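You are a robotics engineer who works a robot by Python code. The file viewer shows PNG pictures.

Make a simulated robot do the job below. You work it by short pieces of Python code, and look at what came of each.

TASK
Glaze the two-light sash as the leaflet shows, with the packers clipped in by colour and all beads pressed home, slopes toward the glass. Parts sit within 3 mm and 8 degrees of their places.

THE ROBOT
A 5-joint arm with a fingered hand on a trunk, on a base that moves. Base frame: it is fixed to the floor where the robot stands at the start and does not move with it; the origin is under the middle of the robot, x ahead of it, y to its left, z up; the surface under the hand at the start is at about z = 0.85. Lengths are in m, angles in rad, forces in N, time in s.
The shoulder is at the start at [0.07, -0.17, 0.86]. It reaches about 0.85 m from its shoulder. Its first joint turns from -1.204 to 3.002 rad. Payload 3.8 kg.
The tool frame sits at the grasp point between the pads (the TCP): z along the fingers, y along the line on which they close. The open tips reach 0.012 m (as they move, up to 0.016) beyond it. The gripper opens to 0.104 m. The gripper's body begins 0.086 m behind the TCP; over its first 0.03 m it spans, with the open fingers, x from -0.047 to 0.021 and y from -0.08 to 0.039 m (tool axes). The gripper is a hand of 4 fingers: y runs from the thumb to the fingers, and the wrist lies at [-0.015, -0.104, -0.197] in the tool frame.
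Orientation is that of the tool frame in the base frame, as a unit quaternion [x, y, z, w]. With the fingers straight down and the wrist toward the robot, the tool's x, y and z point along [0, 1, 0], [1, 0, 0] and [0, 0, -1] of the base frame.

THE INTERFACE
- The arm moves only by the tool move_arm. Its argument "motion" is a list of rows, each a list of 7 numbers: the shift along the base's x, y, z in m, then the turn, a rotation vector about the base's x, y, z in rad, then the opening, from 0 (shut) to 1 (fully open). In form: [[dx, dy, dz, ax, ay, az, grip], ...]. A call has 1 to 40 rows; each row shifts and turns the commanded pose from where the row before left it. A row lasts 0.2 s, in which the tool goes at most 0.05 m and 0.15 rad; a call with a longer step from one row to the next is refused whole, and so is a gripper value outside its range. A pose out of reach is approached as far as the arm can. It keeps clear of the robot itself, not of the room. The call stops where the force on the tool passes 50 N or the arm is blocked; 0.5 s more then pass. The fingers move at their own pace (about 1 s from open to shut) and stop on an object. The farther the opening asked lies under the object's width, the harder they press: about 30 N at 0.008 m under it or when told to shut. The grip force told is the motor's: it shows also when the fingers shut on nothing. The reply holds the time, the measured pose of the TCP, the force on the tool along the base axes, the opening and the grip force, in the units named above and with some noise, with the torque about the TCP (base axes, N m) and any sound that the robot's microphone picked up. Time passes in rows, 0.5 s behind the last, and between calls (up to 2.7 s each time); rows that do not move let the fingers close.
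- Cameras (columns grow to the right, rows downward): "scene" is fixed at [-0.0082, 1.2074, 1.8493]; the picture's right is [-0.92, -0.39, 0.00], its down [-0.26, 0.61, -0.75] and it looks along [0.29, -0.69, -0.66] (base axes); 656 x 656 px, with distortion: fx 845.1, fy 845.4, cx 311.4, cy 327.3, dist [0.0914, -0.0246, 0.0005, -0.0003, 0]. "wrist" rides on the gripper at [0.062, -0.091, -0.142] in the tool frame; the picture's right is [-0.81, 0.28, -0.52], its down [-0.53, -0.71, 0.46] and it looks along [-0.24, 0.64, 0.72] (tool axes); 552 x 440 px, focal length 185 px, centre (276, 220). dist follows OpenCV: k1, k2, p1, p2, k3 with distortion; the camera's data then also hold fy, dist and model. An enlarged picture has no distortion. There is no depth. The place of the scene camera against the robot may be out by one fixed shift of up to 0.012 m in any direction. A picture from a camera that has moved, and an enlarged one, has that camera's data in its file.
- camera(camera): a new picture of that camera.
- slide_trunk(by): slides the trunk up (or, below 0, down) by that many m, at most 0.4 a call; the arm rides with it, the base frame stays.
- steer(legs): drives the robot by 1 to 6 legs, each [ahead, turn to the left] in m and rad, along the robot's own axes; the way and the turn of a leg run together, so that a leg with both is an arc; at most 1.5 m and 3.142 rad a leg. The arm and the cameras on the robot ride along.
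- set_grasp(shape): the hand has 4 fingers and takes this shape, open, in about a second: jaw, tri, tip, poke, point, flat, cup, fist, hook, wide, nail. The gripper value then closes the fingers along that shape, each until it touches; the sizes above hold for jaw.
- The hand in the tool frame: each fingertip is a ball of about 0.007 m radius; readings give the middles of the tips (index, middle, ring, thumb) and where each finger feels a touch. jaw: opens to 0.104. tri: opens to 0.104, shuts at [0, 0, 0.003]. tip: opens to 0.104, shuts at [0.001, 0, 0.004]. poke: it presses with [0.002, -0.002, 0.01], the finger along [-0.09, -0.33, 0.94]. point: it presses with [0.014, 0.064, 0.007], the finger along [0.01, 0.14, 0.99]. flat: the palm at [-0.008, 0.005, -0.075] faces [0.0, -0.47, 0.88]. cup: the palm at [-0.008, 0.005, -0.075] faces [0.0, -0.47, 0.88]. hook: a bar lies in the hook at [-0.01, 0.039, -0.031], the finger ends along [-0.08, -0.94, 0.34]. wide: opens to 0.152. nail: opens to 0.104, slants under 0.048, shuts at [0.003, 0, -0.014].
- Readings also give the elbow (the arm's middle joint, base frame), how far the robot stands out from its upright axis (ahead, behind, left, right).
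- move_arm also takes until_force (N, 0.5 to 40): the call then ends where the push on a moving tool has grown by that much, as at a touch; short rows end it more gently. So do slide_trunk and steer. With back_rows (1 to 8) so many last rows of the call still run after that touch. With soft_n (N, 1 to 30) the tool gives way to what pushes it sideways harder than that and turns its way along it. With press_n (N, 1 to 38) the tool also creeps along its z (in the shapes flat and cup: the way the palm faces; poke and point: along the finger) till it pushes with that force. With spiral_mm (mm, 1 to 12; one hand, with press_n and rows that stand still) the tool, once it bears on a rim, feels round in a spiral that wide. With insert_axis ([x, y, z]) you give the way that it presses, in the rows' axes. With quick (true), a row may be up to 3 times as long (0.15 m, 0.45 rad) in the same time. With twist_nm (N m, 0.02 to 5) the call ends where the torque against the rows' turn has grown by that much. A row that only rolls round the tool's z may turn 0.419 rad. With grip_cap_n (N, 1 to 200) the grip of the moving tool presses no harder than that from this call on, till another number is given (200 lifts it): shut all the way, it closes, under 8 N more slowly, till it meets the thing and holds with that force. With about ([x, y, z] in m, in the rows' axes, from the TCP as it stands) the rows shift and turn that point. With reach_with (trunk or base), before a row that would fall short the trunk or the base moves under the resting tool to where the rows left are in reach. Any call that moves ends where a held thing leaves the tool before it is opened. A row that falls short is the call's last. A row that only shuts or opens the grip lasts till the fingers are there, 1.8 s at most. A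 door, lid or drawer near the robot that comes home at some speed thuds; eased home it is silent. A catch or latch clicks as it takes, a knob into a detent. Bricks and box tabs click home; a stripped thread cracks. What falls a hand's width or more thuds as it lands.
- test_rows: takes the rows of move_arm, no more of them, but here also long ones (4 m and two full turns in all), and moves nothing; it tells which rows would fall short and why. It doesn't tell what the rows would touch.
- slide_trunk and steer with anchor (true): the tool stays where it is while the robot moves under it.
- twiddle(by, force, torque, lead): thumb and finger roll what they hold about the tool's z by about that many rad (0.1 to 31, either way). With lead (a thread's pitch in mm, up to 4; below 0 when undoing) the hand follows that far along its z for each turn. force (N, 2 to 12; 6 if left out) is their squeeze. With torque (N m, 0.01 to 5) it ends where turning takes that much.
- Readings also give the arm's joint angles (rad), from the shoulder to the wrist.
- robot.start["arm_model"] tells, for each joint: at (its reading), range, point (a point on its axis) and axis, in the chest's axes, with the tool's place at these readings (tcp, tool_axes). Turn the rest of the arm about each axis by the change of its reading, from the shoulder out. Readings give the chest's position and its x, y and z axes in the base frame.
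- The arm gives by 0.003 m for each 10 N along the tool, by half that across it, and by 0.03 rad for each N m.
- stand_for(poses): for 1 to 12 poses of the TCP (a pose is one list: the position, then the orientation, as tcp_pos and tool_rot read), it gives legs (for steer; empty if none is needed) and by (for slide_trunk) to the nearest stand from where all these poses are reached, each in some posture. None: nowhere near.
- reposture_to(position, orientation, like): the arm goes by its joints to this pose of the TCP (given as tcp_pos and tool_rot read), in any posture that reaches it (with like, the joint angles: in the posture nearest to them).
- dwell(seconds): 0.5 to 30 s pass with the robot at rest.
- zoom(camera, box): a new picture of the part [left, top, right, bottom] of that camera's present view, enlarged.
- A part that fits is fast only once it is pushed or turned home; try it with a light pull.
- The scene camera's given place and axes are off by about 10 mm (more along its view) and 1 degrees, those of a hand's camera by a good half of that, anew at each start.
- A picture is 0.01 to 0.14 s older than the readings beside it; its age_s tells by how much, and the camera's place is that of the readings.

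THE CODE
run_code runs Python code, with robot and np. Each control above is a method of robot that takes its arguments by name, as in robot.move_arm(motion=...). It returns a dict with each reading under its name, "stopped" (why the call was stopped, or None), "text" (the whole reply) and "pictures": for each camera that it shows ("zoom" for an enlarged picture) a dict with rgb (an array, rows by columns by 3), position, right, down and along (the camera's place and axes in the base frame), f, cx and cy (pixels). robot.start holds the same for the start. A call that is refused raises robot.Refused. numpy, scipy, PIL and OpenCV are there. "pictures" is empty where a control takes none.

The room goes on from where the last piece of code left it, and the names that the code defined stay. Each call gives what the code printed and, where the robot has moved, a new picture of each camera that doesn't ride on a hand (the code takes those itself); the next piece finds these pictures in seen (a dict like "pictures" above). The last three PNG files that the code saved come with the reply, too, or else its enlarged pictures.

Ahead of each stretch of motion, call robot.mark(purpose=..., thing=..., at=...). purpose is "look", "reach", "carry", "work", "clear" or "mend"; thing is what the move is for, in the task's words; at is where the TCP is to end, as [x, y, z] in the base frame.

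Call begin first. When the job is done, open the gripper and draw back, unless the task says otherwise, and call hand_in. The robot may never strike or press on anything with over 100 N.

Request:
begin()

```text
The code runs in /workdir/runs/start0.
time_s: 0.0
tcp_pos: [0.5955, -0.0509, 1.1107]
tool_rot: [0.707, 0.707, 0.0, 0.0]
contact_force: [0.2, 0.2, 0.1]
torque: [0.03, -0.02, 0.0]
gripper_width: 0.1035
finger_force: 0.0
shape: jaw
fingertips: [[0.006, 0.0576, 0.0033], [-0.0114, 0.059, 0.0038], [-0.028, 0.0589, -0.0005], [0.0, -0.0582, 0.002]]
joint angles: [2.217, -0.169, 0.0, 0.368, 0.0, -1.937, 0.169]
elbow: [0.3179, -0.1131, 1.0836]
trunk travel left (down, up): [-0.313, 0.627]
robot x, y, heading: [-0.0015, 0.0021, 0.002]
stands out: [0.672, 0.272, 0.309, 0.309]
chest position: [-0.0002, 0.001, 0.8605]
chest axes: [[1.0, 0.0, 0.0], [0.0, 1.0, 0.0001], [0.0, -0.0001, 1.0]]
at 0 s; pictures: scene
```

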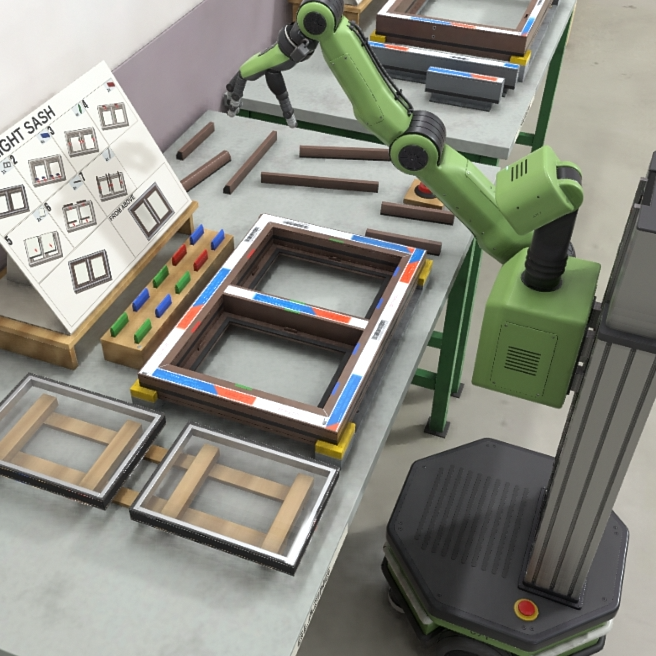

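```python
from PIL import Image
import json
print({k:(v if k!='pictures' else None) for k,v in robot.start.items()})
def save(p,name):
    Image.fromarray(p['rgb']).save(name)
r=robot.zoom(camera='scene',box=[0,50,210,350]); z=r['pictures']['zoom']; print({k:v for k,v in z.items() if k!='rgb'}, z['rgb'].shape)
save(z,'a.png')
r=robot.camera(camera='wrist'); w=r['pictures']['wrist']; save(w,'b.png'); print({k:v for k,v in w.items() if k!='rgb'})
```

```text
{'stopped': None, 'text': 'time_s: 0.0\ntcp_pos: [0.5955, -0.0509, 1.1107]\ntool_rot: [0.707, 0.707, 0.0, 0.0]\ncontact_force: [0.2, 0.2, 0.1]\ntorque: [0.03, -0.02, 0.0]\ngripper_width: 0.1035\nfinger_force: 0.0\nshape: jaw\nfingertips: [[0.006, 0.0576, 0.0033], [-0.0114, 0.059, 0.0038], [-0.028, 0.0589, -0.0005], [0.0, -0.0582, 0.002]]\njoint angles: [2.217, -0.169, 0.0, 0.368, 0.0, -1.937, 0.169]\nelbow: [0.3179, -0.1131, 1.0836]\ntrunk travel left (down, up): [-0.313, 0.627]\nrobot x, y, heading: [-0.0015, 0.0021, 0.002]\nstands out: [0.672, 0.272, 0.309, 0.309]\nchest position: [-0.0002, 0.001, 0.8605]\nchest axes: [[1.0, 0.0, 0.0], [0.0, 1.0, 0.0001], [0.0, -0.0001, 1.0]]', 'time_s': 0.0, 'tcp_pos': [0.5955, -0.0509, 1.1107], 'tool_rot': [0.707, 0.707, 0.0, 0.0], 'contact_force': [0.2, 0.2, 0.1], 'torque': [0.03, -0.02, 0.0], 'gripper_width': 0.1035, 'finger_force': 0.0, 'shape': 'jaw', 'fingertips': [[0.006, 0.0576, 0.0033], [-0.0114, 0.059, 0.0038], [-0.028, 0.0589, -0.0005], [0.0, -0.0582, 0.002]], 'joint angles': [2.217, -0.169, 0.0, 0.368, 0.0, -1.937, 0.169], 'elbow': [0.3179, -0.1131, 1.0836], 'trunk travel left (down, up)': [-0.313, 0.627], 'robot x, y, heading': [-0.0015, 0.0021, 0.002], 'stands out': [0.672, 0.272, 0.309, 0.309], 'chest position': [-0.0002, 0.001, 0.8605], 'chest axes': [[1.0, 0.0, 0.0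], [0.0, 1.0, 0.0001], [0.0, -0.0001, 1.0]], 'pictures': None, 'arm_model': {'at': [2.21604, -0.1693, 0.0, 0.36757, 0.0, -1.93766, 0.1693], 'range': [[-1.15192, 2.96706], [-0.40143, 2.56563], [0.0, 0.0], [0.03491, 2.51327], [0.0, 0.0], [-2.00713, 2.00713], [-3.00197, 3.00197]], 'point': [[0.07, -0.1003, 0.0001], [0.07, -0.1695, 0.0001], [0.1502, -0.1523, 0.0605], [0.3195, -0.1123, 0.225], [0.3916, -0.0962, 0.2855], [0.4916, -0.0659, 0.4474], [0.5247, -0.0659, 0.4035]], 'axis': [[0.0, -1.0, 0.0001], [0.6014, -0.0001, -0.799], [0.0, 0.0, 0.0], [0.1346, -0.9857, 0.1014], [0.0, 0.0, 0.0], [0.1346, -0.9857, 0.1014], [0.6019, 0.0, -0.7986]], 'slides': [False, False, False, False, False, False, False], 'tcp': [0.5961, -0.0509, 0.2502], 'tool_axes': [[0.0, 1.0, 0.0], [1.0, 0.0, 0.0001], [0.0001, 0.0, -1.0]]}}
{'position': array([-0.0082,  1.2074,  1.8493]), 'right': array([-0.9208, -0.39  ,  0.    ]), 'down': array([-0.2579,  0.6089, -0.7501]), 'along': array([ 0.2925, -0.6907, -0.6613]), 'f': 1866.5, 'cx': 754.9, 'cy': 606.0, 'age_s': 0.103} (656, 656, 3)
{'position': array([0.5043, 0.0127, 1.2528]), 'right': array([ 0.2757, -0.81  ,  0.5176]), 'down': array([-0.7121, -0.5338, -0.4562]), 'along': array([ 0.6458, -0.2428, -0.7239]), 'f': 185.1, 'cx': 276.0, 'cy': 220.0, 'age_s': 0.05}
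at 0 s; pictures: a.png, b.png
```

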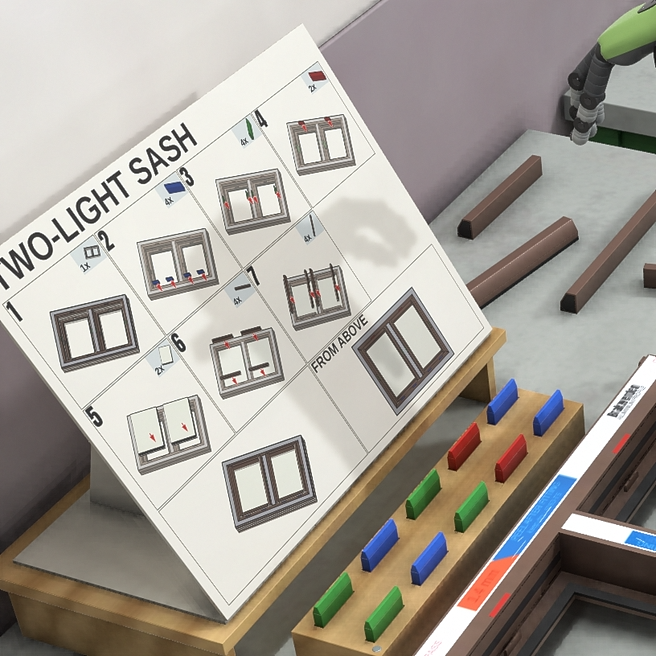

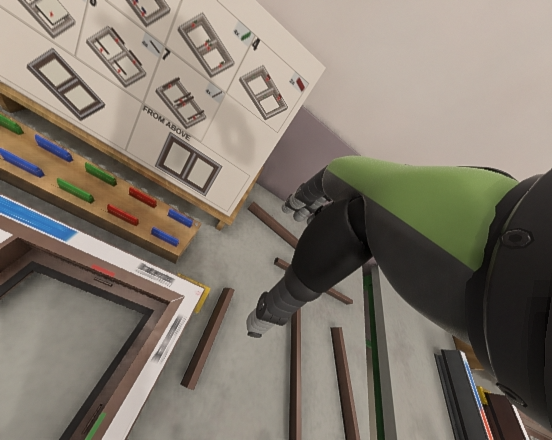

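```python
def Z(cam,box,name=None):
    r=robot.zoom(camera=cam,box=box); z=r['pictures']['zoom']
    if name: save(z,name)
    return z
Z('scene',[0,130,100,230],'a.png');Z('scene',[45,70,145,170],'b.png');Z('scene',[0,200,100,300],'c.png')
```

```text
at 0 s; pictures: a.png, b.png, c.png
```

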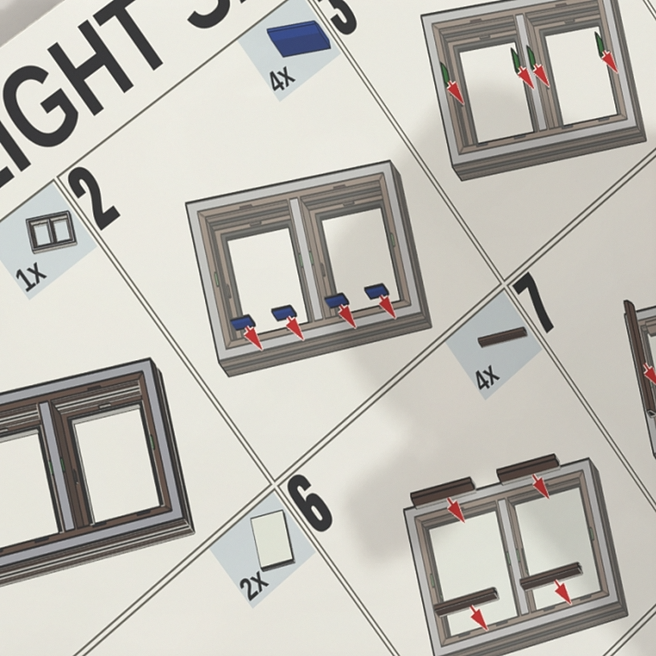

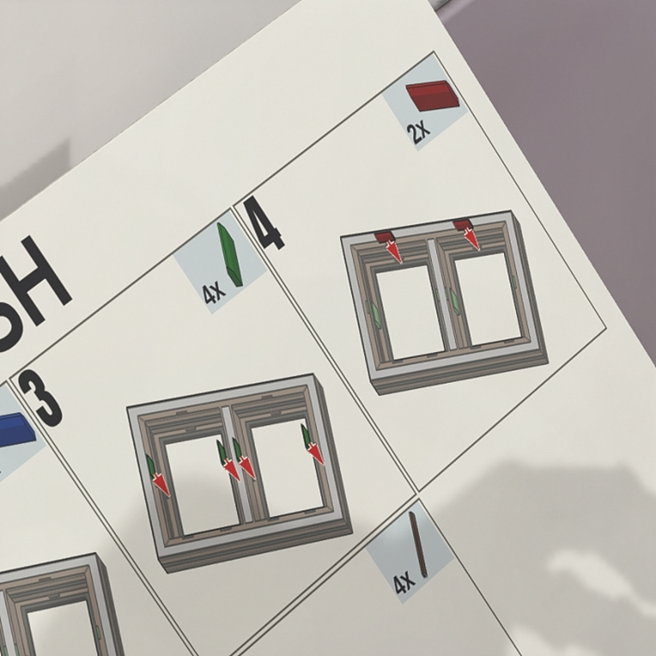

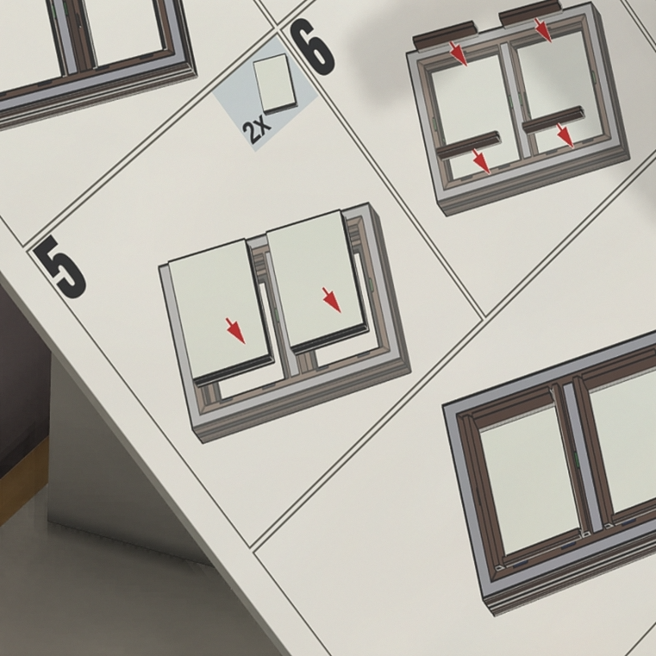

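```python
Z('scene',[85,150,195,260],'a.png');Z('scene',[125,205,445,465],'b.png');Z('scene',[160,105,460,285],'c.png')
```

```text
at 0 s; pictures: a.png, b.png, c.png
```

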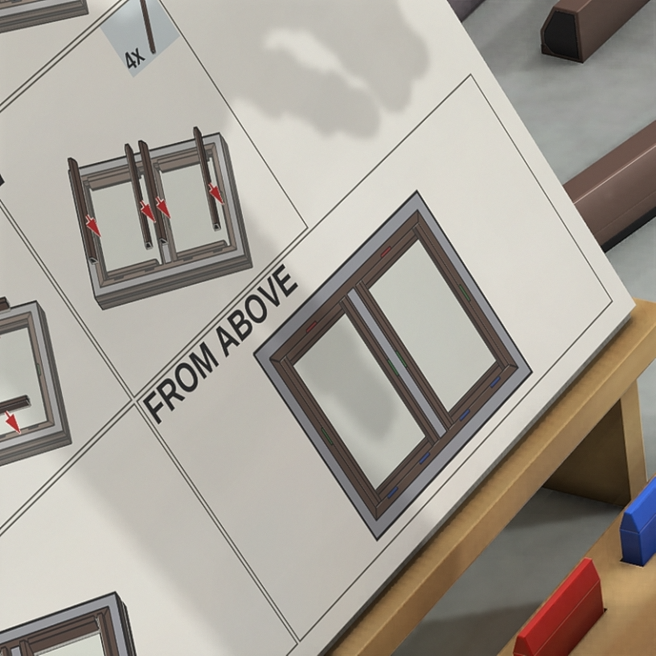

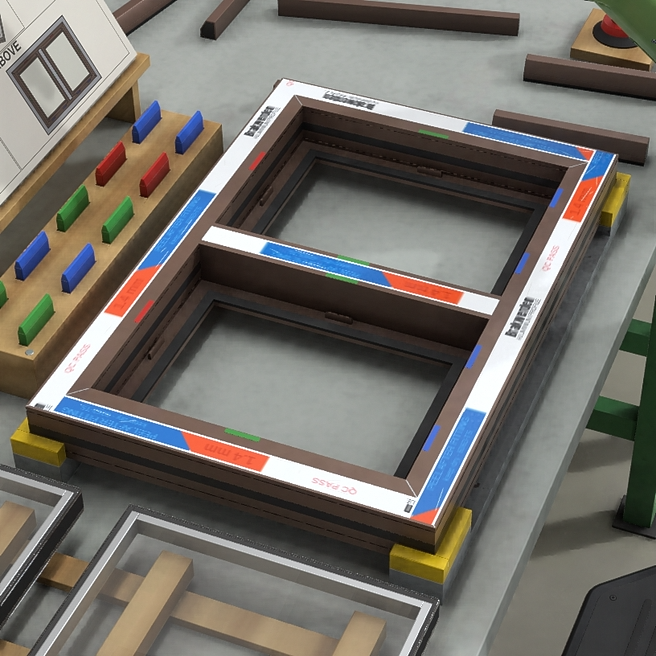

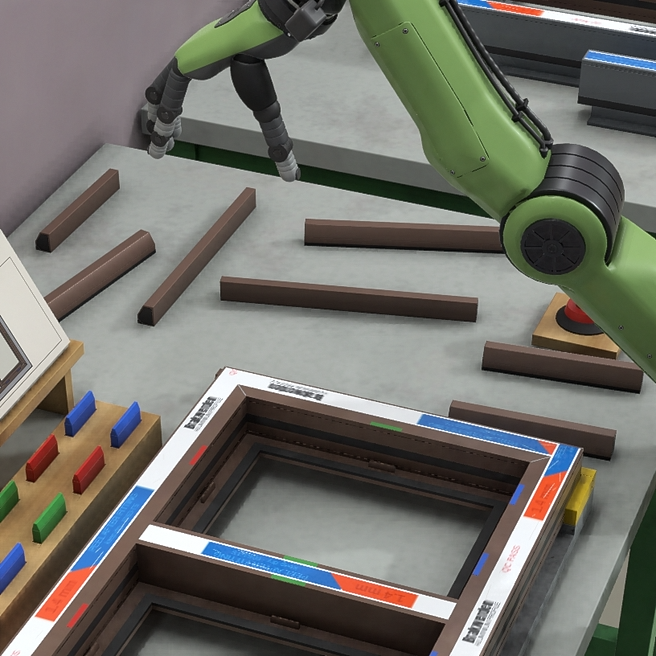

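```python
Z('scene',[170,270,280,380],'a.png');Z('scene',[250,270,360,380],'b.png');Z('scene',[235,210,345,320],'c.png')
```

```text
at 0 s; pictures: a.png, b.png, c.png
```

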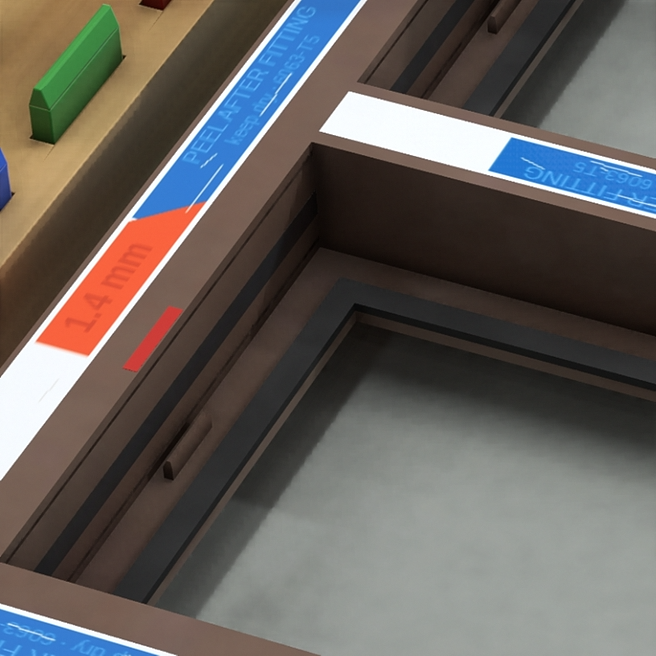

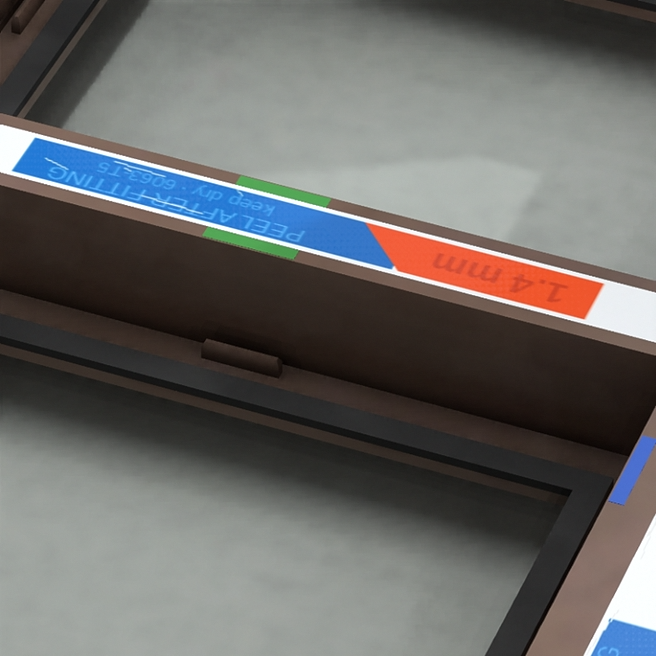

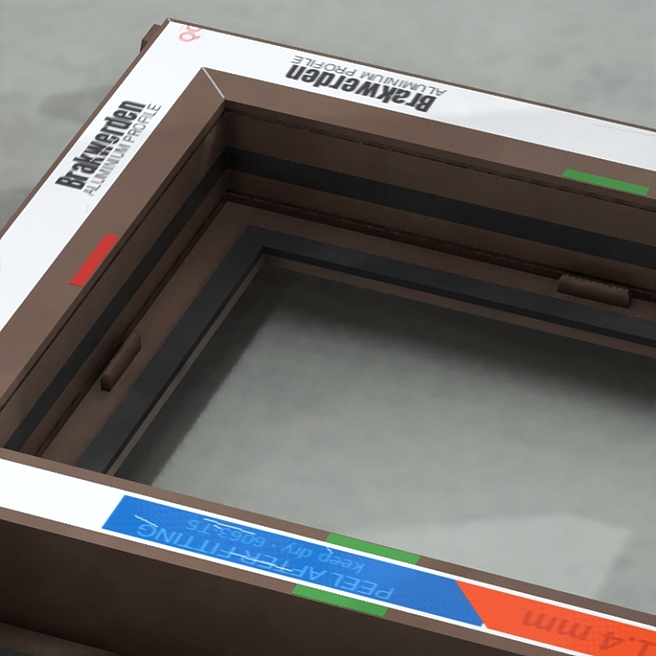

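```python
Z('scene',[95,260,205,370],'a.png');Z('scene',[120,410,345,590],'b.png');Z('scene',[0,360,180,520],'c.png')
```

```text
at 0 s; pictures: a.png, b.png, c.png
```

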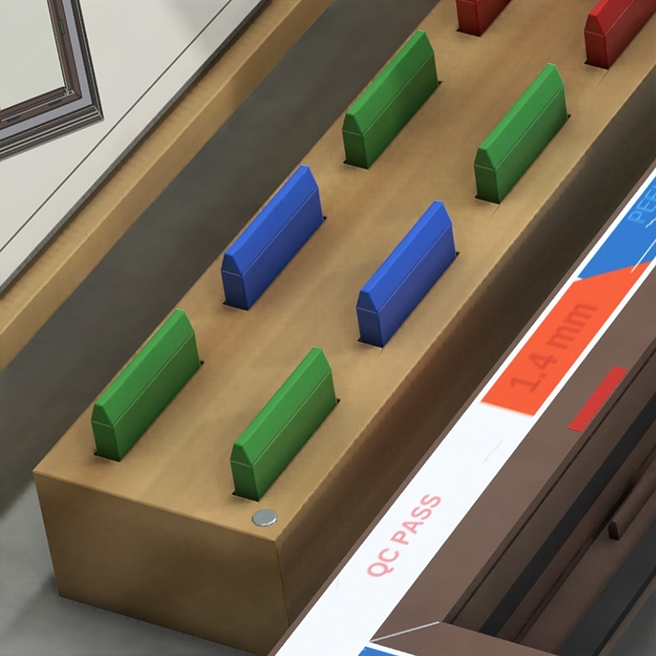

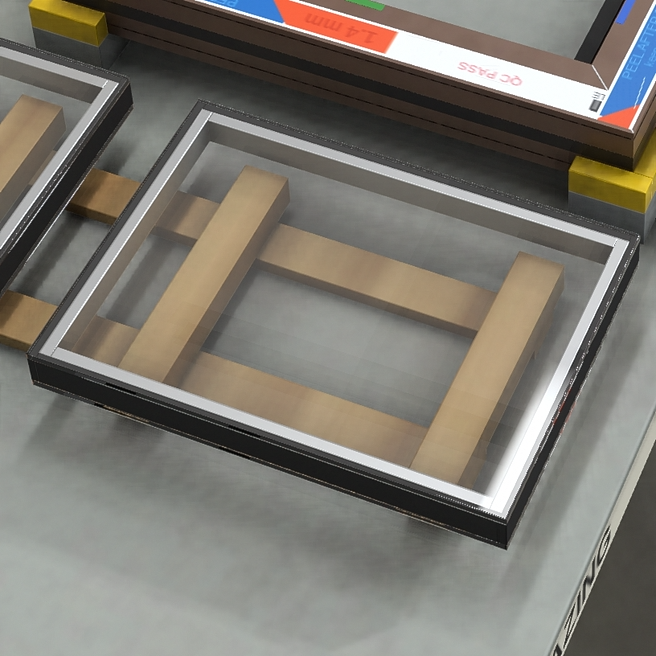

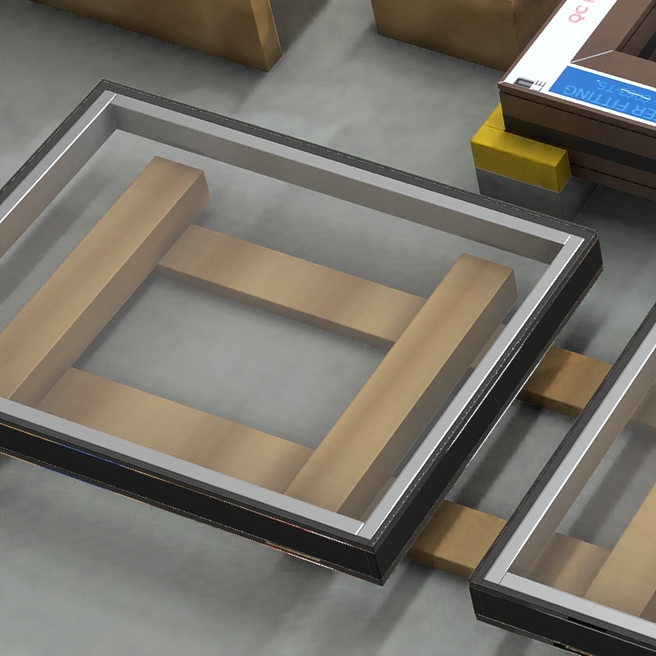

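```python
Z('scene',[360,150,470,260],'a.png');Z('scene',[170,105,290,225],'b.png');Z('wrist',[150,180,420,440],'c.png')
```

```text
at 0 s; pictures: a.png, b.png, c.png
```

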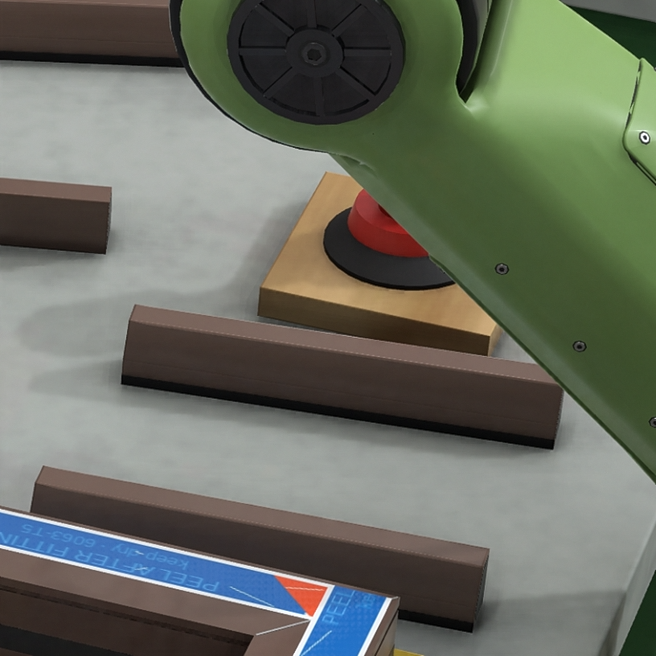

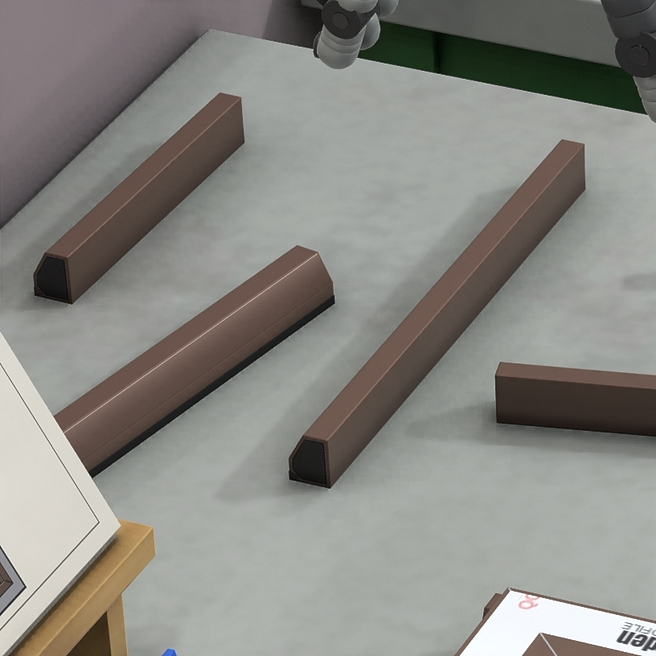

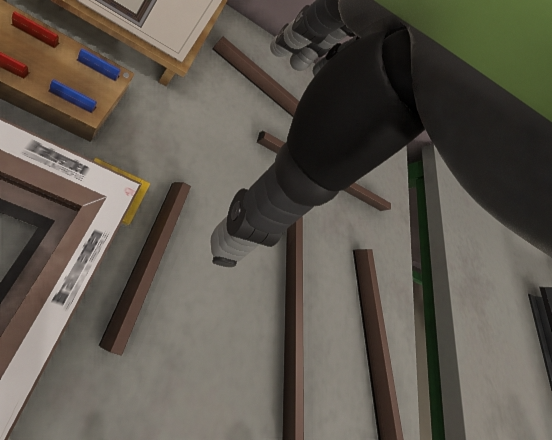

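```python
from scipy.spatial.transform import Rotation as Rot
from scipy.optimize import least_squares
import cv2
np.set_printoptions(precision=4,suppress=True,linewidth=160)
def ray(p,u,v):
    d=np.array(p['along'])+np.array(p['right'])*(u-p['cx'])/p['f']+np.array(p['down'])*(v-p['cy'])/p['f']
    return np.array(p['position']),d/np.linalg.norm(d)
def onz(p,u,v,z):
    o,d=ray(p,u,v); return o+d*(z-o[2])/d[2]
def proj(p,P):
    q=np.asarray(P)-p['position']; w=q@p['along']
    return np.stack([p['cx']+p['f']*(q@p['right'])/w,p['cy']+p['f']*(q@p['down'])/w],-1)
def tri(rs):
    A=np.zeros((3,3));b=np.zeros(3)
    for o,d in rs:
        M=np.eye(3)-np.outer(d,d);A+=M;b+=M@o
    P=np.linalg.solve(A,b)
    return P,[np.linalg.norm(np.cross(P-o,d)) for o,d in rs]
S1=Z('scene',[125,205,445,465]); S2=Z('scene',[160,105,460,285]); W1=Z('wrist',[150,180,420,440]); W2=Z('wrist',[0,200,240,440],'a.png')
print({k:v for k,v in S1.items() if k!='rgb'})
print(tri([ray(S1,277,79),ray(W1,140,184)]))
print(tri([ray(S1,293,94),ray(W1,106,198)]))
for uv in [(277,79),(616,154),(434,528),(26,407),(303,108),(567,168),(409,476),(95,389)]:
    print(uv,onz(S1,*uv,0.93))
```

```text
{'position': array([-0.0082,  1.2074,  1.8493]), 'right': array([-0.9208, -0.39  ,  0.    ]), 'down': array([-0.2579,  0.6089, -0.7501]), 'along': array([ 0.2925, -0.6907, -0.6613]), 'f': 1738.5, 'cx': 381.7, 'cy': 312.2, 'age_s': 0.103}
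(array([ 0.6012, -0.0202,  0.931 ]), [np.float64(0.01625607001948158), np.float64(0.016256070019481893)])
(array([0.5764, 0.0001, 0.9346]), [np.float64(0.014731539430347782), np.float64(0.014731539430347893)])
(277, 79) [ 0.619  -0.0205  0.93  ]
(616, 154) [ 0.2892 -0.0307  0.93  ]
(434, 528) [0.2755 0.4435 0.93  ]
(26, 407) [0.603  0.4511 0.93  ]
(303, 108) [0.5764 0.0133 0.93  ]
(567, 168) [0.3229 0.0062 0.93  ]
(409, 476) [0.3105 0.4043 0.93  ]
(95, 389) [0.565  0.4138 0.93  ]
at 0 s; pictures: a.png
```

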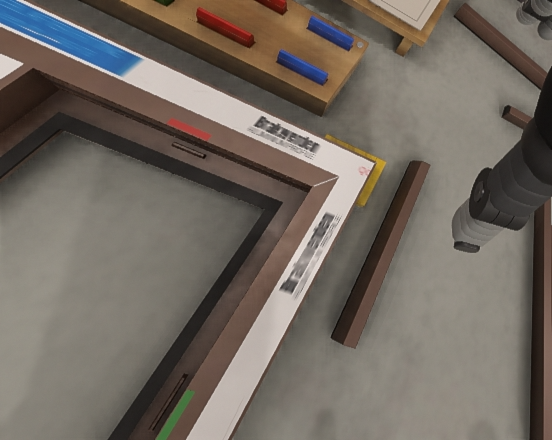

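```python
AM=robot.start['arm_model']
JI=[0,1,3,5,6]
Q0=np.array(AM['at']);RNG=np.array(AM['range']);PT=np.array(AM['point']);AX=np.array(AM['axis'])
T0p=np.array(AM['tcp']);T0R=np.array(AM['tool_axes']).T
def rv(v): return Rot.from_rotvec(v).as_matrix()
def fk(q5,full=False):
    R=np.eye(3);t=np.zeros(3);pts=[]
    for k,j in enumerate(JI):
        pts.append(R@PT[j]+t)
        a=AX[j]/np.linalg.norm(AX[j]);Rj=rv(a*(q5[k]-Q0[j]))
        t=R@(PT[j]-Rj@PT[j])+t;R=R@Rj
    if full: return R@T0p+t,R@T0R,pts
    return R@T0p+t,R@T0R
def Rz(a): return rv([0,0,a])
RD=np.array([[0,1,0],[1,0,0],[0,0,-1.]]).T
LO=np.r_[RNG[JI,0],0.8605-0.313];HI=np.r_[RNG[JI,1],0.8605+0.627]
def ik(P,R,base=(0,0,0),x0=None):
    Rb=Rz(base[2]);Pl=Rb.T@(np.array(P)-[base[0],base[1],0]);Rl=Rb.T@R
    def f(x):
        p,r=fk(x[:5]);p=p+[0,0,x[5]]
        return np.r_[p-Pl,0.2*Rot.from_matrix(r@Rl.T).as_rotvec()]
    s=least_squares(f,np.clip(x0,LO+1e-6,HI-1e-6),bounds=(LO,HI),xtol=1e-10,max_nfev=60)
    return s.x,np.linalg.norm(s.fun)
def ikall(P,R,base=(0,0,0),n=12,seed=0):
    rg=np.random.default_rng(seed);out=[]
    for i in range(n):
        x,e=ik(P,R,base,rg.uniform(LO,HI))
        if e<1e-3 and not any(np.abs(x-o).max()<0.02 for o in out): out.append(x)
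    return out
import time;t=time.time()
for yaw in range(-180,180,30):
    print(yaw,[np.round(x,2).tolist() for x in ikall([0.45,-0.1,0.9],Rz(np.radians(yaw))@RD)])
print(time.time()-t)
```

```text
-180 []
-150 []
-120 []
-90 []
-60 []
-30 []
0 []
30 []
60 []
90 []
120 []
150 []
10.977924346923828
at 0 s; pictures: none, as the robot has not moved
```

```python
print(fk(Q0[JI]));print(RD)
print(ik([0.5955,-0.0509,1.1107],RD,x0=np.r_[Q0[JI],0.86]))
print(ikall([0.5955,-0.0509,1.1107],RD))
print(ik([0.45,-0.1,0.9],RD,x0=np.r_[Q0[JI],0.86]))
print(LO,HI)
```

```text
(array([ 0.5961, -0.0509,  0.2502]), array([[ 0.    ,  1.    ,  0.0001],
       [ 1.    ,  0.    ,  0.    ],
       [ 0.    ,  0.0001, -1.    ]]))
[[ 0.  1.  0.]
 [ 1.  0.  0.]
 [ 0.  0. -1.]]
(array([ 2.2159, -0.1694,  0.3703, -1.9404,  0.1694,  0.8601]), np.float64(1.954892397748039e-10))
[]
(array([ 2.6565, -0.102 ,  0.0349, -2.0071,  0.0874,  0.5475]), np.float64(0.019107735361146485))
[-1.1519 -0.4014  0.0349 -2.0071 -3.002   0.5475] [2.9671 2.5656 2.5133 2.0071 3.002  1.4875]
at 0 s; pictures: none, as the robot has not moved
```

```python
AXn=np.array([a/np.linalg.norm(a) if np.linalg.norm(a)>0 else a for a in AX])
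SH=PT[1].copy();Wt=T0R.T@(PT[5]-T0p);At=T0R.T@AXn[6];Nt=T0R.T@AXn[5]
L2=np.linalg.norm(PT[5]-PT[3])
def wrap(a): return (a+np.pi)%(2*np.pi)-np.pi
def rot_v(v,ax,ang):
    c=np.cos(ang)[...,None];s=np.sin(ang)[...,None]
    return v*c+np.cross(ax,v)*s+ax*(np.sum(ax*v,-1,keepdims=True))*(1-c)
def sang(u,v,n): 
    u=u-n*np.sum(u*n,-1,keepdims=True);v=v-n*np.sum(v*n,-1,keepdims=True)
    return np.arctan2(np.sum(np.cross(u,v)*n,-1),np.sum(u*v,-1))
HS=np.linspace(LO[5],HI[5],471)
def ika(P,R,base=(0,0,0),lim=True):
    Rb=Rz(base[2]);Pl=Rb.T@(np.array(P)-[base[0],base[1],0]);Rl=Rb.T@R
    W=Pl+Rl@Wt;a=Rl@At;out=[]
    Wh=W-np.outer(HS,[0,0,1.])
    n0=np.cross(Wh-SH,a);n0/=np.linalg.norm(n0,axis=1,keepdims=True)+1e-12
    for sn in (1,-1):
        n=sn*n0
        b0=np.cross(AXn[0],n);b0/=np.linalg.norm(b0,axis=1,keepdims=True)+1e-12
        for sb in (1,-1):
            b=sb*b0
            d1=sang(AXn[1][None],b,AXn[0][None])
            n1=rot_v(AXn[3][None],AXn[0][None],d1)
            d2=sang(n1,n,b)
            T=lambda v: rot_v(rot_v(v[None],AXn[0][None],d1),b,d2)
            E=SH+T(PT[3]-SH)
            res=np.linalg.norm(Wh-E,axis=1)-L2
            for i in np.where((res[:-1]*res[1:]<0)&(np.abs(res[:-1]-res[1:])<0.05))[0]:
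                w=res[i]/(res[i]-res[i+1]);k=i if w<.5 else i+1
                d4=sang(T(PT[5]-PT[3])[k],Wh[k]-E[k],n[k])
                a0=rot_v(T(AXn[6])[k],n[k],np.array(d4));d6=sang(a0,a,n[k])
                d7=sang(n[k],Rl@Nt,a)
                q=Q0[JI]+np.array([d1[k],d2[k],d4,d6,d7]);mid=(LO[:5]+HI[:5])/2
                q=wrap(q-mid)+mid
                x=np.r_[q,HS[i]+w*(HS[1]-HS[0])]
                if (not lim) or (np.all(x>=LO) and np.all(x<=HI)): out.append(x)
    return out
print(ika([0.5955,-0.0509,1.1107],RD))
for P in ([0.45,-0.1,0.9],[0.45,0.1,0.9],[0.45,-0.35,0.9],[0.6,-0.17,0.9]):
  print(P)
  for yaw in range(-180,180,15):
    s=ika(P,Rz(np.radians(yaw))@RD)
    if s: print('  ',yaw,[np.round(x,2).tolist() for x in s])
```

```text
[array([ 2.2161, -0.1693,  0.3712, -1.9415,  0.1693,  0.8601])]
[0.45, -0.1, 0.9]
   15 [[0.22, -0.17, 2.34, -1.93, -0.28, 1.2]]
[0.45, 0.1, 0.9]
[0.45, -0.35, 0.9]
   -45 [[-0.01, 0.49, 2.0, -1.55, 0.9, 1.32]]
   -30 [[-0.09, 0.38, 1.54, -0.91, 0.67, 1.48]]
   -15 [[-1.09, 2.33, 2.07, -0.71, 2.55, 1.28]]
   0 [[-0.92, 2.13, 2.06, -0.49, 2.13, 1.26]]
   15 [[-0.86, 2.05, 1.99, -0.25, 1.84, 1.25]]
   30 [[-0.83, 2.03, 1.9, 0.01, 1.63, 1.24]]
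   45 [[-0.82, 2.07, 1.81, 0.27, 1.45, 1.23]]
   60 [[-0.18, 2.52, 1.15, 1.54, 1.9, 0.76], [-0.82, 2.13, 1.72, 0.52, 1.29, 1.21]]
   75 [[-0.25, 2.47, 1.24, 1.55, 1.63, 0.82], [-0.82, 2.2, 1.62, 0.75, 1.14, 1.19]]
   90 [[-0.36, 2.46, 1.26, 1.6, 1.35, 0.86], [-0.84, 2.29, 1.53, 0.97, 0.98, 1.16]]
   105 [[-0.46, 2.5, 1.21, 1.71, 1.09, 0.89], [-0.9, 2.39, 1.44, 1.14, 0.78, 1.16]]
   120 [[-1.03, 2.48, 1.36, 1.23, 0.55, 1.18]]
[0.6, -0.17, 0.9]
   0 [[2.22, 0.03, 0.37, -1.95, -0.03, 0.64]]
at 0 s; pictures: none, as the robot has not moved
```

```python
for m in ([[0,0,-0.02,0,0,0,1]],[[0,0,-0.2,0,0,0,1]],[[0,0,0.3,0,0,0,1]],[[0,-0.1,0,0,0,0,1]],[[0,-0.3,0,0,0,0,1]],[[-0.1,0,0,0,0,0,1]],[[0,0,0,0,0,0.5,1]],[[0,0.1,0,0,0,0,1]]):
    print(m,robot.test_rows(motion=m)['text'])
print(robot.stand_for(poses=[[0.45,0.2,0.9,0.707,0.707,0,0]]))
```

```text
[[0, 0, -0.02, 0, 0, 0, 1]] would fall short: row 1 (row 1: joint 4 at its end (1 is at the shoulder); short by 0.011 m and 0.017 rad; no clear posture reaches the last pose from here; with reach_with the robot looks for a place from which the rows are in reach)
fingertips at the last pose, as now bent (base frame): [[0.654, -0.045, 1.087], [0.655, -0.062, 1.086], [0.655, -0.079, 1.09], [0.537, -0.051, 1.088]]
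[[0, 0, -0.2, 0, 0, 0, 1]] would fall short: row 1 (row 1: joint 4 at its end (1 is at the shoulder); short by 0.191 m and 0.017 rad; the last pose is in reach with the trunk moved by -0.2 m; with reach_with the robot looks for a place from which the rows are in reach)
fingertips at the last pose, as now bent (base frame): [[0.654, -0.045, 0.907], [0.655, -0.062, 0.906], [0.655, -0.079, 0.91], [0.537, -0.051, 0.908]]
[[0, 0, 0.3, 0, 0, 0, 1]] would fall short: row 1 (row 1: the arm is stretched; short by 0.297 m and 0.0 rad; the last pose is in reach with the trunk moved by 0.3 m; with reach_with the robot looks for a place from which the rows are in reach)
fingertips at the last pose, as now bent (base frame): [[0.654, -0.045, 1.407], [0.655, -0.062, 1.406], [0.655, -0.079, 1.41], [0.537, -0.051, 1.408]]
[[0, -0.1, 0, 0, 0, 0, 1]] would fall short: row 1 (row 1: joint 4 at its end (1 is at the shoulder); short by 0.03 m and 0.0 rad; the last pose is in reach with the trunk moved by 0.45 m; with reach_with the robot looks for a place from which the rows are in reach)
fingertips at the last pose, as now bent (base frame): [[0.654, -0.145, 1.107], [0.655, -0.162, 1.106], [0.655, -0.179, 1.11], [0.537, -0.151, 1.108]]
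[[0, -0.3, 0, 0, 0, 0, 1]] would fall short: row 1 (row 1: joint 4 at its end (1 is at the shoulder); short by 0.23 m and 0.0 rad; no clear posture reaches the last pose from here; with reach_with the robot looks for a place from which the rows are in reach)
fingertips at the last pose, as now bent (base frame): [[0.654, -0.345, 1.107], [0.655, -0.362, 1.106], [0.655, -0.379, 1.11], [0.537, -0.351, 1.108]]
[[-0.1, 0, 0, 0, 0, 0, 1]] would fall short: row 1 (row 1: joint 4 at its end (1 is at the shoulder); short by 0.093 m and 0.0 rad; no clear posture reaches the last pose from here; with reach_with the robot looks for a place from which the rows are in reach)
fingertips at the last pose, as now bent (base frame): [[0.554, -0.045, 1.107], [0.555, -0.062, 1.106], [0.555, -0.079, 1.11], [0.437, -0.051, 1.108]]
[[0, 0, 0, 0, 0, 0.5, 1]] would fall short: row 1 (row 1: the arm is stretched; short by 0.001 m and 0.471 rad; no clear posture reaches the last pose from here; with reach_with the robot looks for a place from which the rows are in reach)
fingertips at the last pose, as now bent (base frame): [[0.644, -0.018, 1.107], [0.653, -0.032, 1.106], [0.661, -0.047, 1.11], [0.544, -0.079, 1.108]]
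[[0, 0.1, 0, 0, 0, 0, 1]] would fall short: row 1 (row 1: the arm is stretched; short by 0.076 m and 0.0 rad; no clear posture reaches the last pose from here; it does with the tool turned by [0.367, -0.367, 0.0] rad about the base axes; with reach_with the robot looks for a place from which the rows are in reach)
fingertips at the last pose, as now bent (base frame): [[0.654, 0.055, 1.107], [0.655, 0.038, 1.106], [0.655, 0.021, 1.11], [0.537, 0.049, 1.108]]
{'stopped': None, 'text': 'legs: None\nby: None', 'legs': None, 'by': None, 'pictures': {}}
at 0 s; pictures: scene
```

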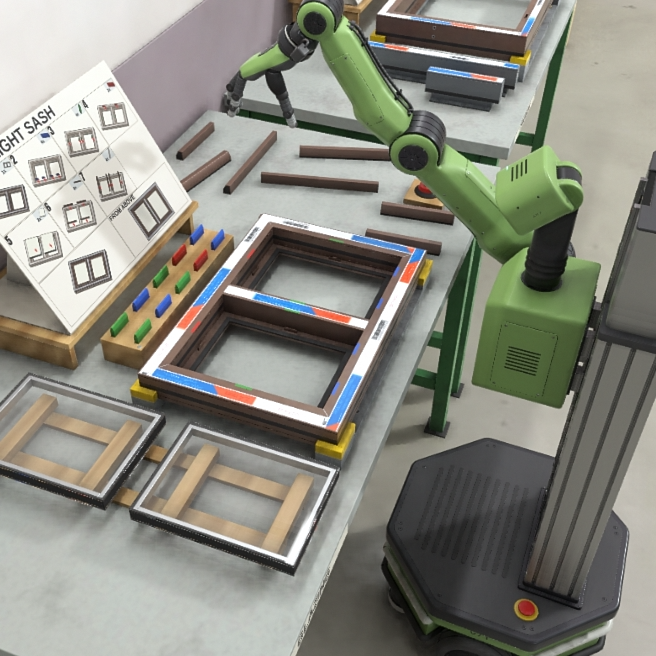

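```python
import matplotlib; matplotlib.use('Agg'); import matplotlib.pyplot as plt
xs=np.arange(-0.1,0.85,0.04);ys=np.arange(-0.9,0.5,0.04)
yaws=list(range(-120,181,30))+[-150]
fig,axs=plt.subplots(3,4,figsize=(16,11))
t=time.time()
for ax,yaw in zip(axs.ravel(),yaws):
    R=Rz(np.radians(yaw))@RD;pts=[]
    for x in xs:
        for y in ys:
            for s in ika([x,y,0.93],R): pts.append([x,y,*s])
    pts=np.array(pts)
    if len(pts):
        a=pts[:,3]<1.4
        ax.scatter(-pts[a,1],pts[a,0],c=pts[a,7],vmin=.55,vmax=1.5,marker='s',s=60,cmap='jet')
        ax.scatter(-pts[~a,1],pts[~a,0],c=pts[~a,7],vmin=.55,vmax=1.5,marker='o',s=18,cmap='jet',edgecolors='k',linewidths=.3)
    ax.set_title(str(yaw));ax.set_xlim(-.5,.9);ax.set_ylim(-.15,.9);ax.grid()
plt.tight_layout();plt.savefig('a.png',dpi=80);print(time.time()-t)
```

```text
Traceback (most recent call last):
  File "code12", line 2, in <module>
    import matplotlib; matplotlib.use('Agg'); import matplotlib.pyplot as plt
    ^^^^^^^^^^^^^^^^^
ModuleNotFoundError: No module named 'matplotlib'
at 0 s; pictures: none, as the robot has not moved
```

```python
xs=np.arange(-0.1,0.85,0.04);ys=np.arange(-0.9,0.5,0.04)
yaws=list(range(-120,181,30))+[-150]
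def reachmap(Rf,yaws,name):
    tiles=[]
    for yaw in yaws:
        R=Rf(yaw);im=np.full((260,360,3),255,np.uint8)
        px=lambda x,y:(int(round((0.5-y)*250)),int(round((0.9-x)*250)))
        for g in np.arange(-0.8,0.81,0.2):
            cv2.line(im,px(-1,g),px(1,g),(200,200,200));cv2.line(im,px(g,-1),px(g,1),(200,200,200))
        cv2.circle(im,px(0,0),75,(0,0,0))
        for x in xs:
            for y in ys:
                for s in sorted(ika([x,y,0.93],R),key=lambda s:s[0]):
                    c=cv2.applyColorMap(np.uint8([[(s[5]-.54)/.96*255]]),cv2.COLORMAP_JET)[0,0].tolist();u,v=px(x,y)
                    if s[1]>1.57: cv2.rectangle(im,(u-4,v-4),(u+4,v+4),c,-1)
                    else: cv2.circle(im,(u,v),3,c,-1);cv2.circle(im,(u,v),3,(0,0,0),1)
        cv2.putText(im,str(yaw),(5,20),0,.7,(0,0,0),2);tiles.append(im)
    while len(tiles)%3: tiles.append(tiles[0]*0)
    cv2.imwrite(name,np.vstack([np.hstack(tiles[i:i+3]) for i in range(0,len(tiles),3)]))
t=time.time();reachmap(lambda y:Rz(np.radians(y))@RD,yaws,'a.png');print(time.time()-t)
```

```text
55.929258823394775
at 0 s; pictures: a.png
```

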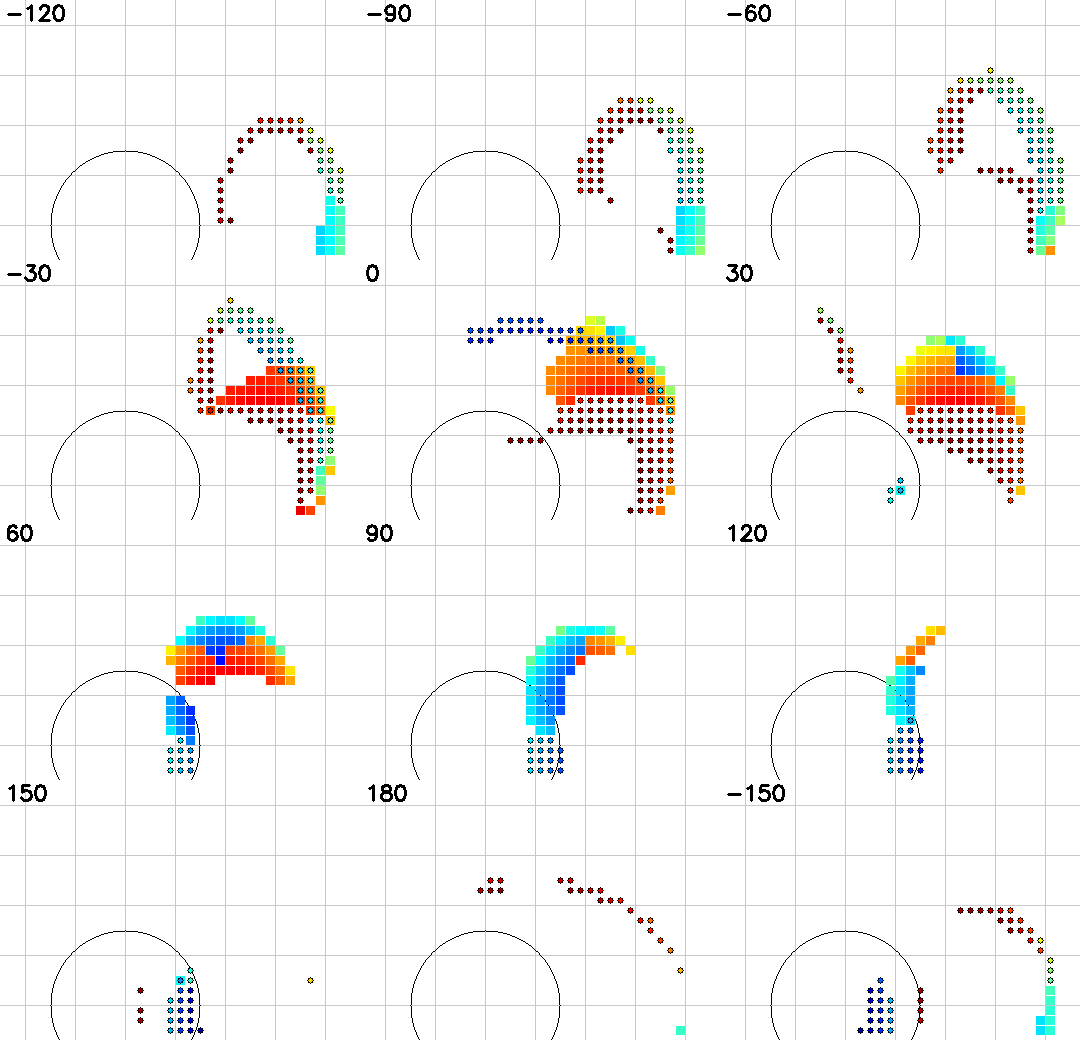

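```python
for i in range(5):
    r=robot.camera(camera='wrist');w=r['pictures']['wrist'];print(w['position'],w['along'],w['right'],[k for k in r.keys()])
print(r['text'])
def mosaic(cam,box,k=6):
    W,H=(656,656) if cam=='scene' else (552,440)
    tw,th=W/k,H/k
    nx=int(np.ceil((box[2]-box[0]-tw)/(tw*.85)))+1;ny=int(np.ceil((box[3]-box[1]-th)/(th*.85)))+1
    ts=[]
    for y in np.linspace(box[1],max(box[3]-th,box[1]),max(ny,1)):
        for x in np.linspace(box[0],max(box[2]-tw,box[0]),max(nx,1)):
            ts.append(Z(cam,[int(round(x)),int(round(y)),min(W,int(round(x)+np.ceil(tw))),min(H,int(round(y)+np.ceil(th)))]))
    f=float(np.median([t['f'] for t in ts]))
    ex=np.array([[(0-t['cx'])/t['f'],(0-t['cy'])/t['f'],(t['rgb'].shape[1]-t['cx'])/t['f'],(t['rgb'].shape[0]-t['cy'])/t['f']] for t in ts])*f
    x0,y0=np.floor(ex[:,:2].min(0));x1,y1=ex[:,2:].max(0)
    big=np.zeros((int(y1-y0),int(x1-x0),3),np.float32);wt=np.zeros(big.shape[:2],np.float32)
    for t in ts:
        s=f/t['f'];M=np.array([[s,0,-x0-s*t['cx']+(s-1)*.5],[0,s,-y0-s*t['cy']+(s-1)*.5]])
        h,w=t['rgb'].shape[:2];m=np.minimum.outer(np.minimum(np.arange(h),np.arange(h)[::-1]),np.minimum(np.arange(w),np.arange(w)[::-1])).astype(np.float32)
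        m=np.clip(m-1,0,30)
        mm=cv2.warpAffine(m,M,big.shape[1::-1]);big+=cv2.warpAffine(t['rgb'],M,big.shape[1::-1]).astype(np.float32)*mm[...,None];wt+=mm
    out={k2:np.mean([t[k2] for t in ts],0) for k2 in ('position','right','down','along')}
    out.update(rgb=(big/np.maximum(wt,1e-6)[...,None]).astype(np.uint8),f=f,cx=-x0,cy=-y0,cam=cam)
    return out
t=time.time();SM=mosaic('scene',[0,0,656,656]);print(SM['rgb'].shape,SM['f'],SM['cx'],SM['cy'],time.time()-t)
t=time.time();WM0=mosaic('wrist',[0,0,552,440],k=5);print(WM0['rgb'].shape,WM0['f'],WM0['cx'],WM0['cy'],time.time()-t)
```

```text
[0.5043 0.0127 1.2528] [ 0.6458 -0.2428 -0.7239] [ 0.2757 -0.81    0.5176] ['stopped', 'text', 'taken', 'pictures']
[0.5043 0.0127 1.2528] [ 0.6458 -0.2428 -0.7239] [ 0.2757 -0.81    0.5176] ['stopped', 'text', 'taken', 'pictures']
[0.5043 0.0127 1.2528] [ 0.6458 -0.2428 -0.7239] [ 0.2757 -0.81    0.5176] ['stopped', 'text', 'taken', 'pictures']
[0.5043 0.0127 1.2528] [ 0.6458 -0.2428 -0.7239] [ 0.2757 -0.81    0.5176] ['stopped', 'text', 'taken', 'pictures']
[0.5043 0.0127 1.2528] [ 0.6458 -0.2428 -0.7239] [ 0.2757 -0.81    0.5176] ['stopped', 'text', 'taken', 'pictures']
taken
(3903, 3903, 3) 5074.2 1853.0 1947.0 103.57975101470947
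(2189, 2745, 3) 920.7 1373.0 1095.0 35.36081051826477
at 0 s; pictures: 120_zoom.png, 121_zoom.png, 122_zoom.png
```

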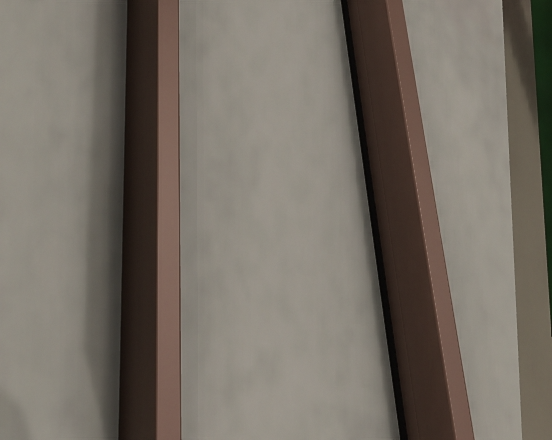

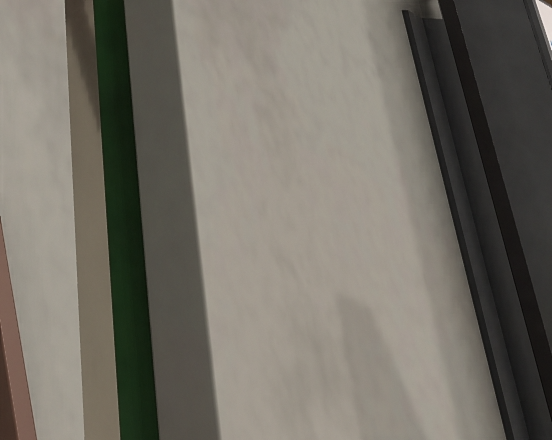

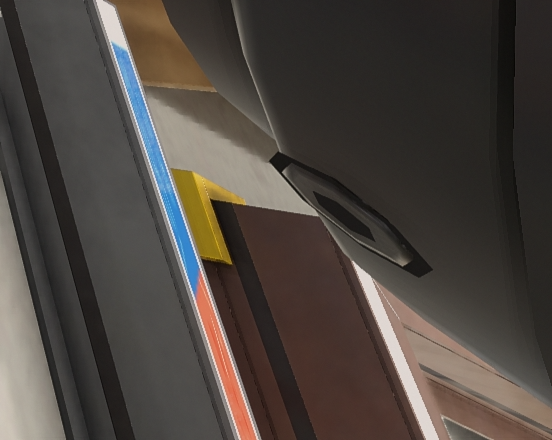

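```python
import pickle
def view(p,box=None,name='a.png',size=1000,gam=1.0,pts=None,lines=None,grid=True):
    H,W=p['rgb'].shape[:2]
    if box is None: box=[0,0,W,H]
    x0,y0,x1,y1=box;s=size/max(x1-x0,y1-y0)
    src=p['rgb']
    if s<0.7: src=cv2.GaussianBlur(src,(0,0),0.4/s)
    M=np.array([[s,0,-x0*s+(s-1)*.5],[0,s,-y0*s+(s-1)*.5]])
    im=cv2.warpAffine(src,M,(int((x1-x0)*s),int((y1-y0)*s)),flags=cv2.INTER_CUBIC)
    if gam!=1: im=(255*(im/255.)**gam).astype(np.uint8)
    im=np.ascontiguousarray(im)
    if grid:
        st=[g for g in (5,10,20,50,100,200,500,1000) if g*s>=70][0]
        for g in np.arange(np.ceil(x0/st)*st,x1,st):
            u=int((g-x0)*s);cv2.line(im,(u,0),(u,8),(255,255,0));cv2.putText(im,str(int(g)),(u+2,20),0,.4,(255,255,0))
        for g in np.arange(np.ceil(y0/st)*st,y1,st):
            v=int((g-y0)*s);cv2.line(im,(0,v),(8,v),(255,255,0));cv2.putText(im,str(int(g)),(10,v+4),0,.4,(255,255,0))
    tp=lambda uv:tuple(int(round(((c-o)*s-.5)*16)) for c,o in zip(np.clip(uv,-2e4,2e4),(x0,y0)))
    if pts is not None:
        for P in pts:
            uv=proj(p,P) if len(P)==3 else np.array(P);cv2.circle(im,tp(uv),48,(0,255,255),1,cv2.LINE_AA,4)
    if lines is not None:
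        for A,B in lines:
            if min((np.array(A)-p['position'])@p['along'],(np.array(B)-p['position'])@p['along'])>0.01:
                cv2.line(im,tp(proj(p,A)),tp(proj(p,B)),(0,255,255),1,cv2.LINE_AA,4)
    if name: Image.fromarray(im).save(name)
    return im
view(SM,None,'a.png',1300);view(WM0,None,'b.png',1372)
pickle.dump((SM,WM0),open('m0.pkl','wb'))
```

```text
at 0 s; pictures: a.png, b.png
```

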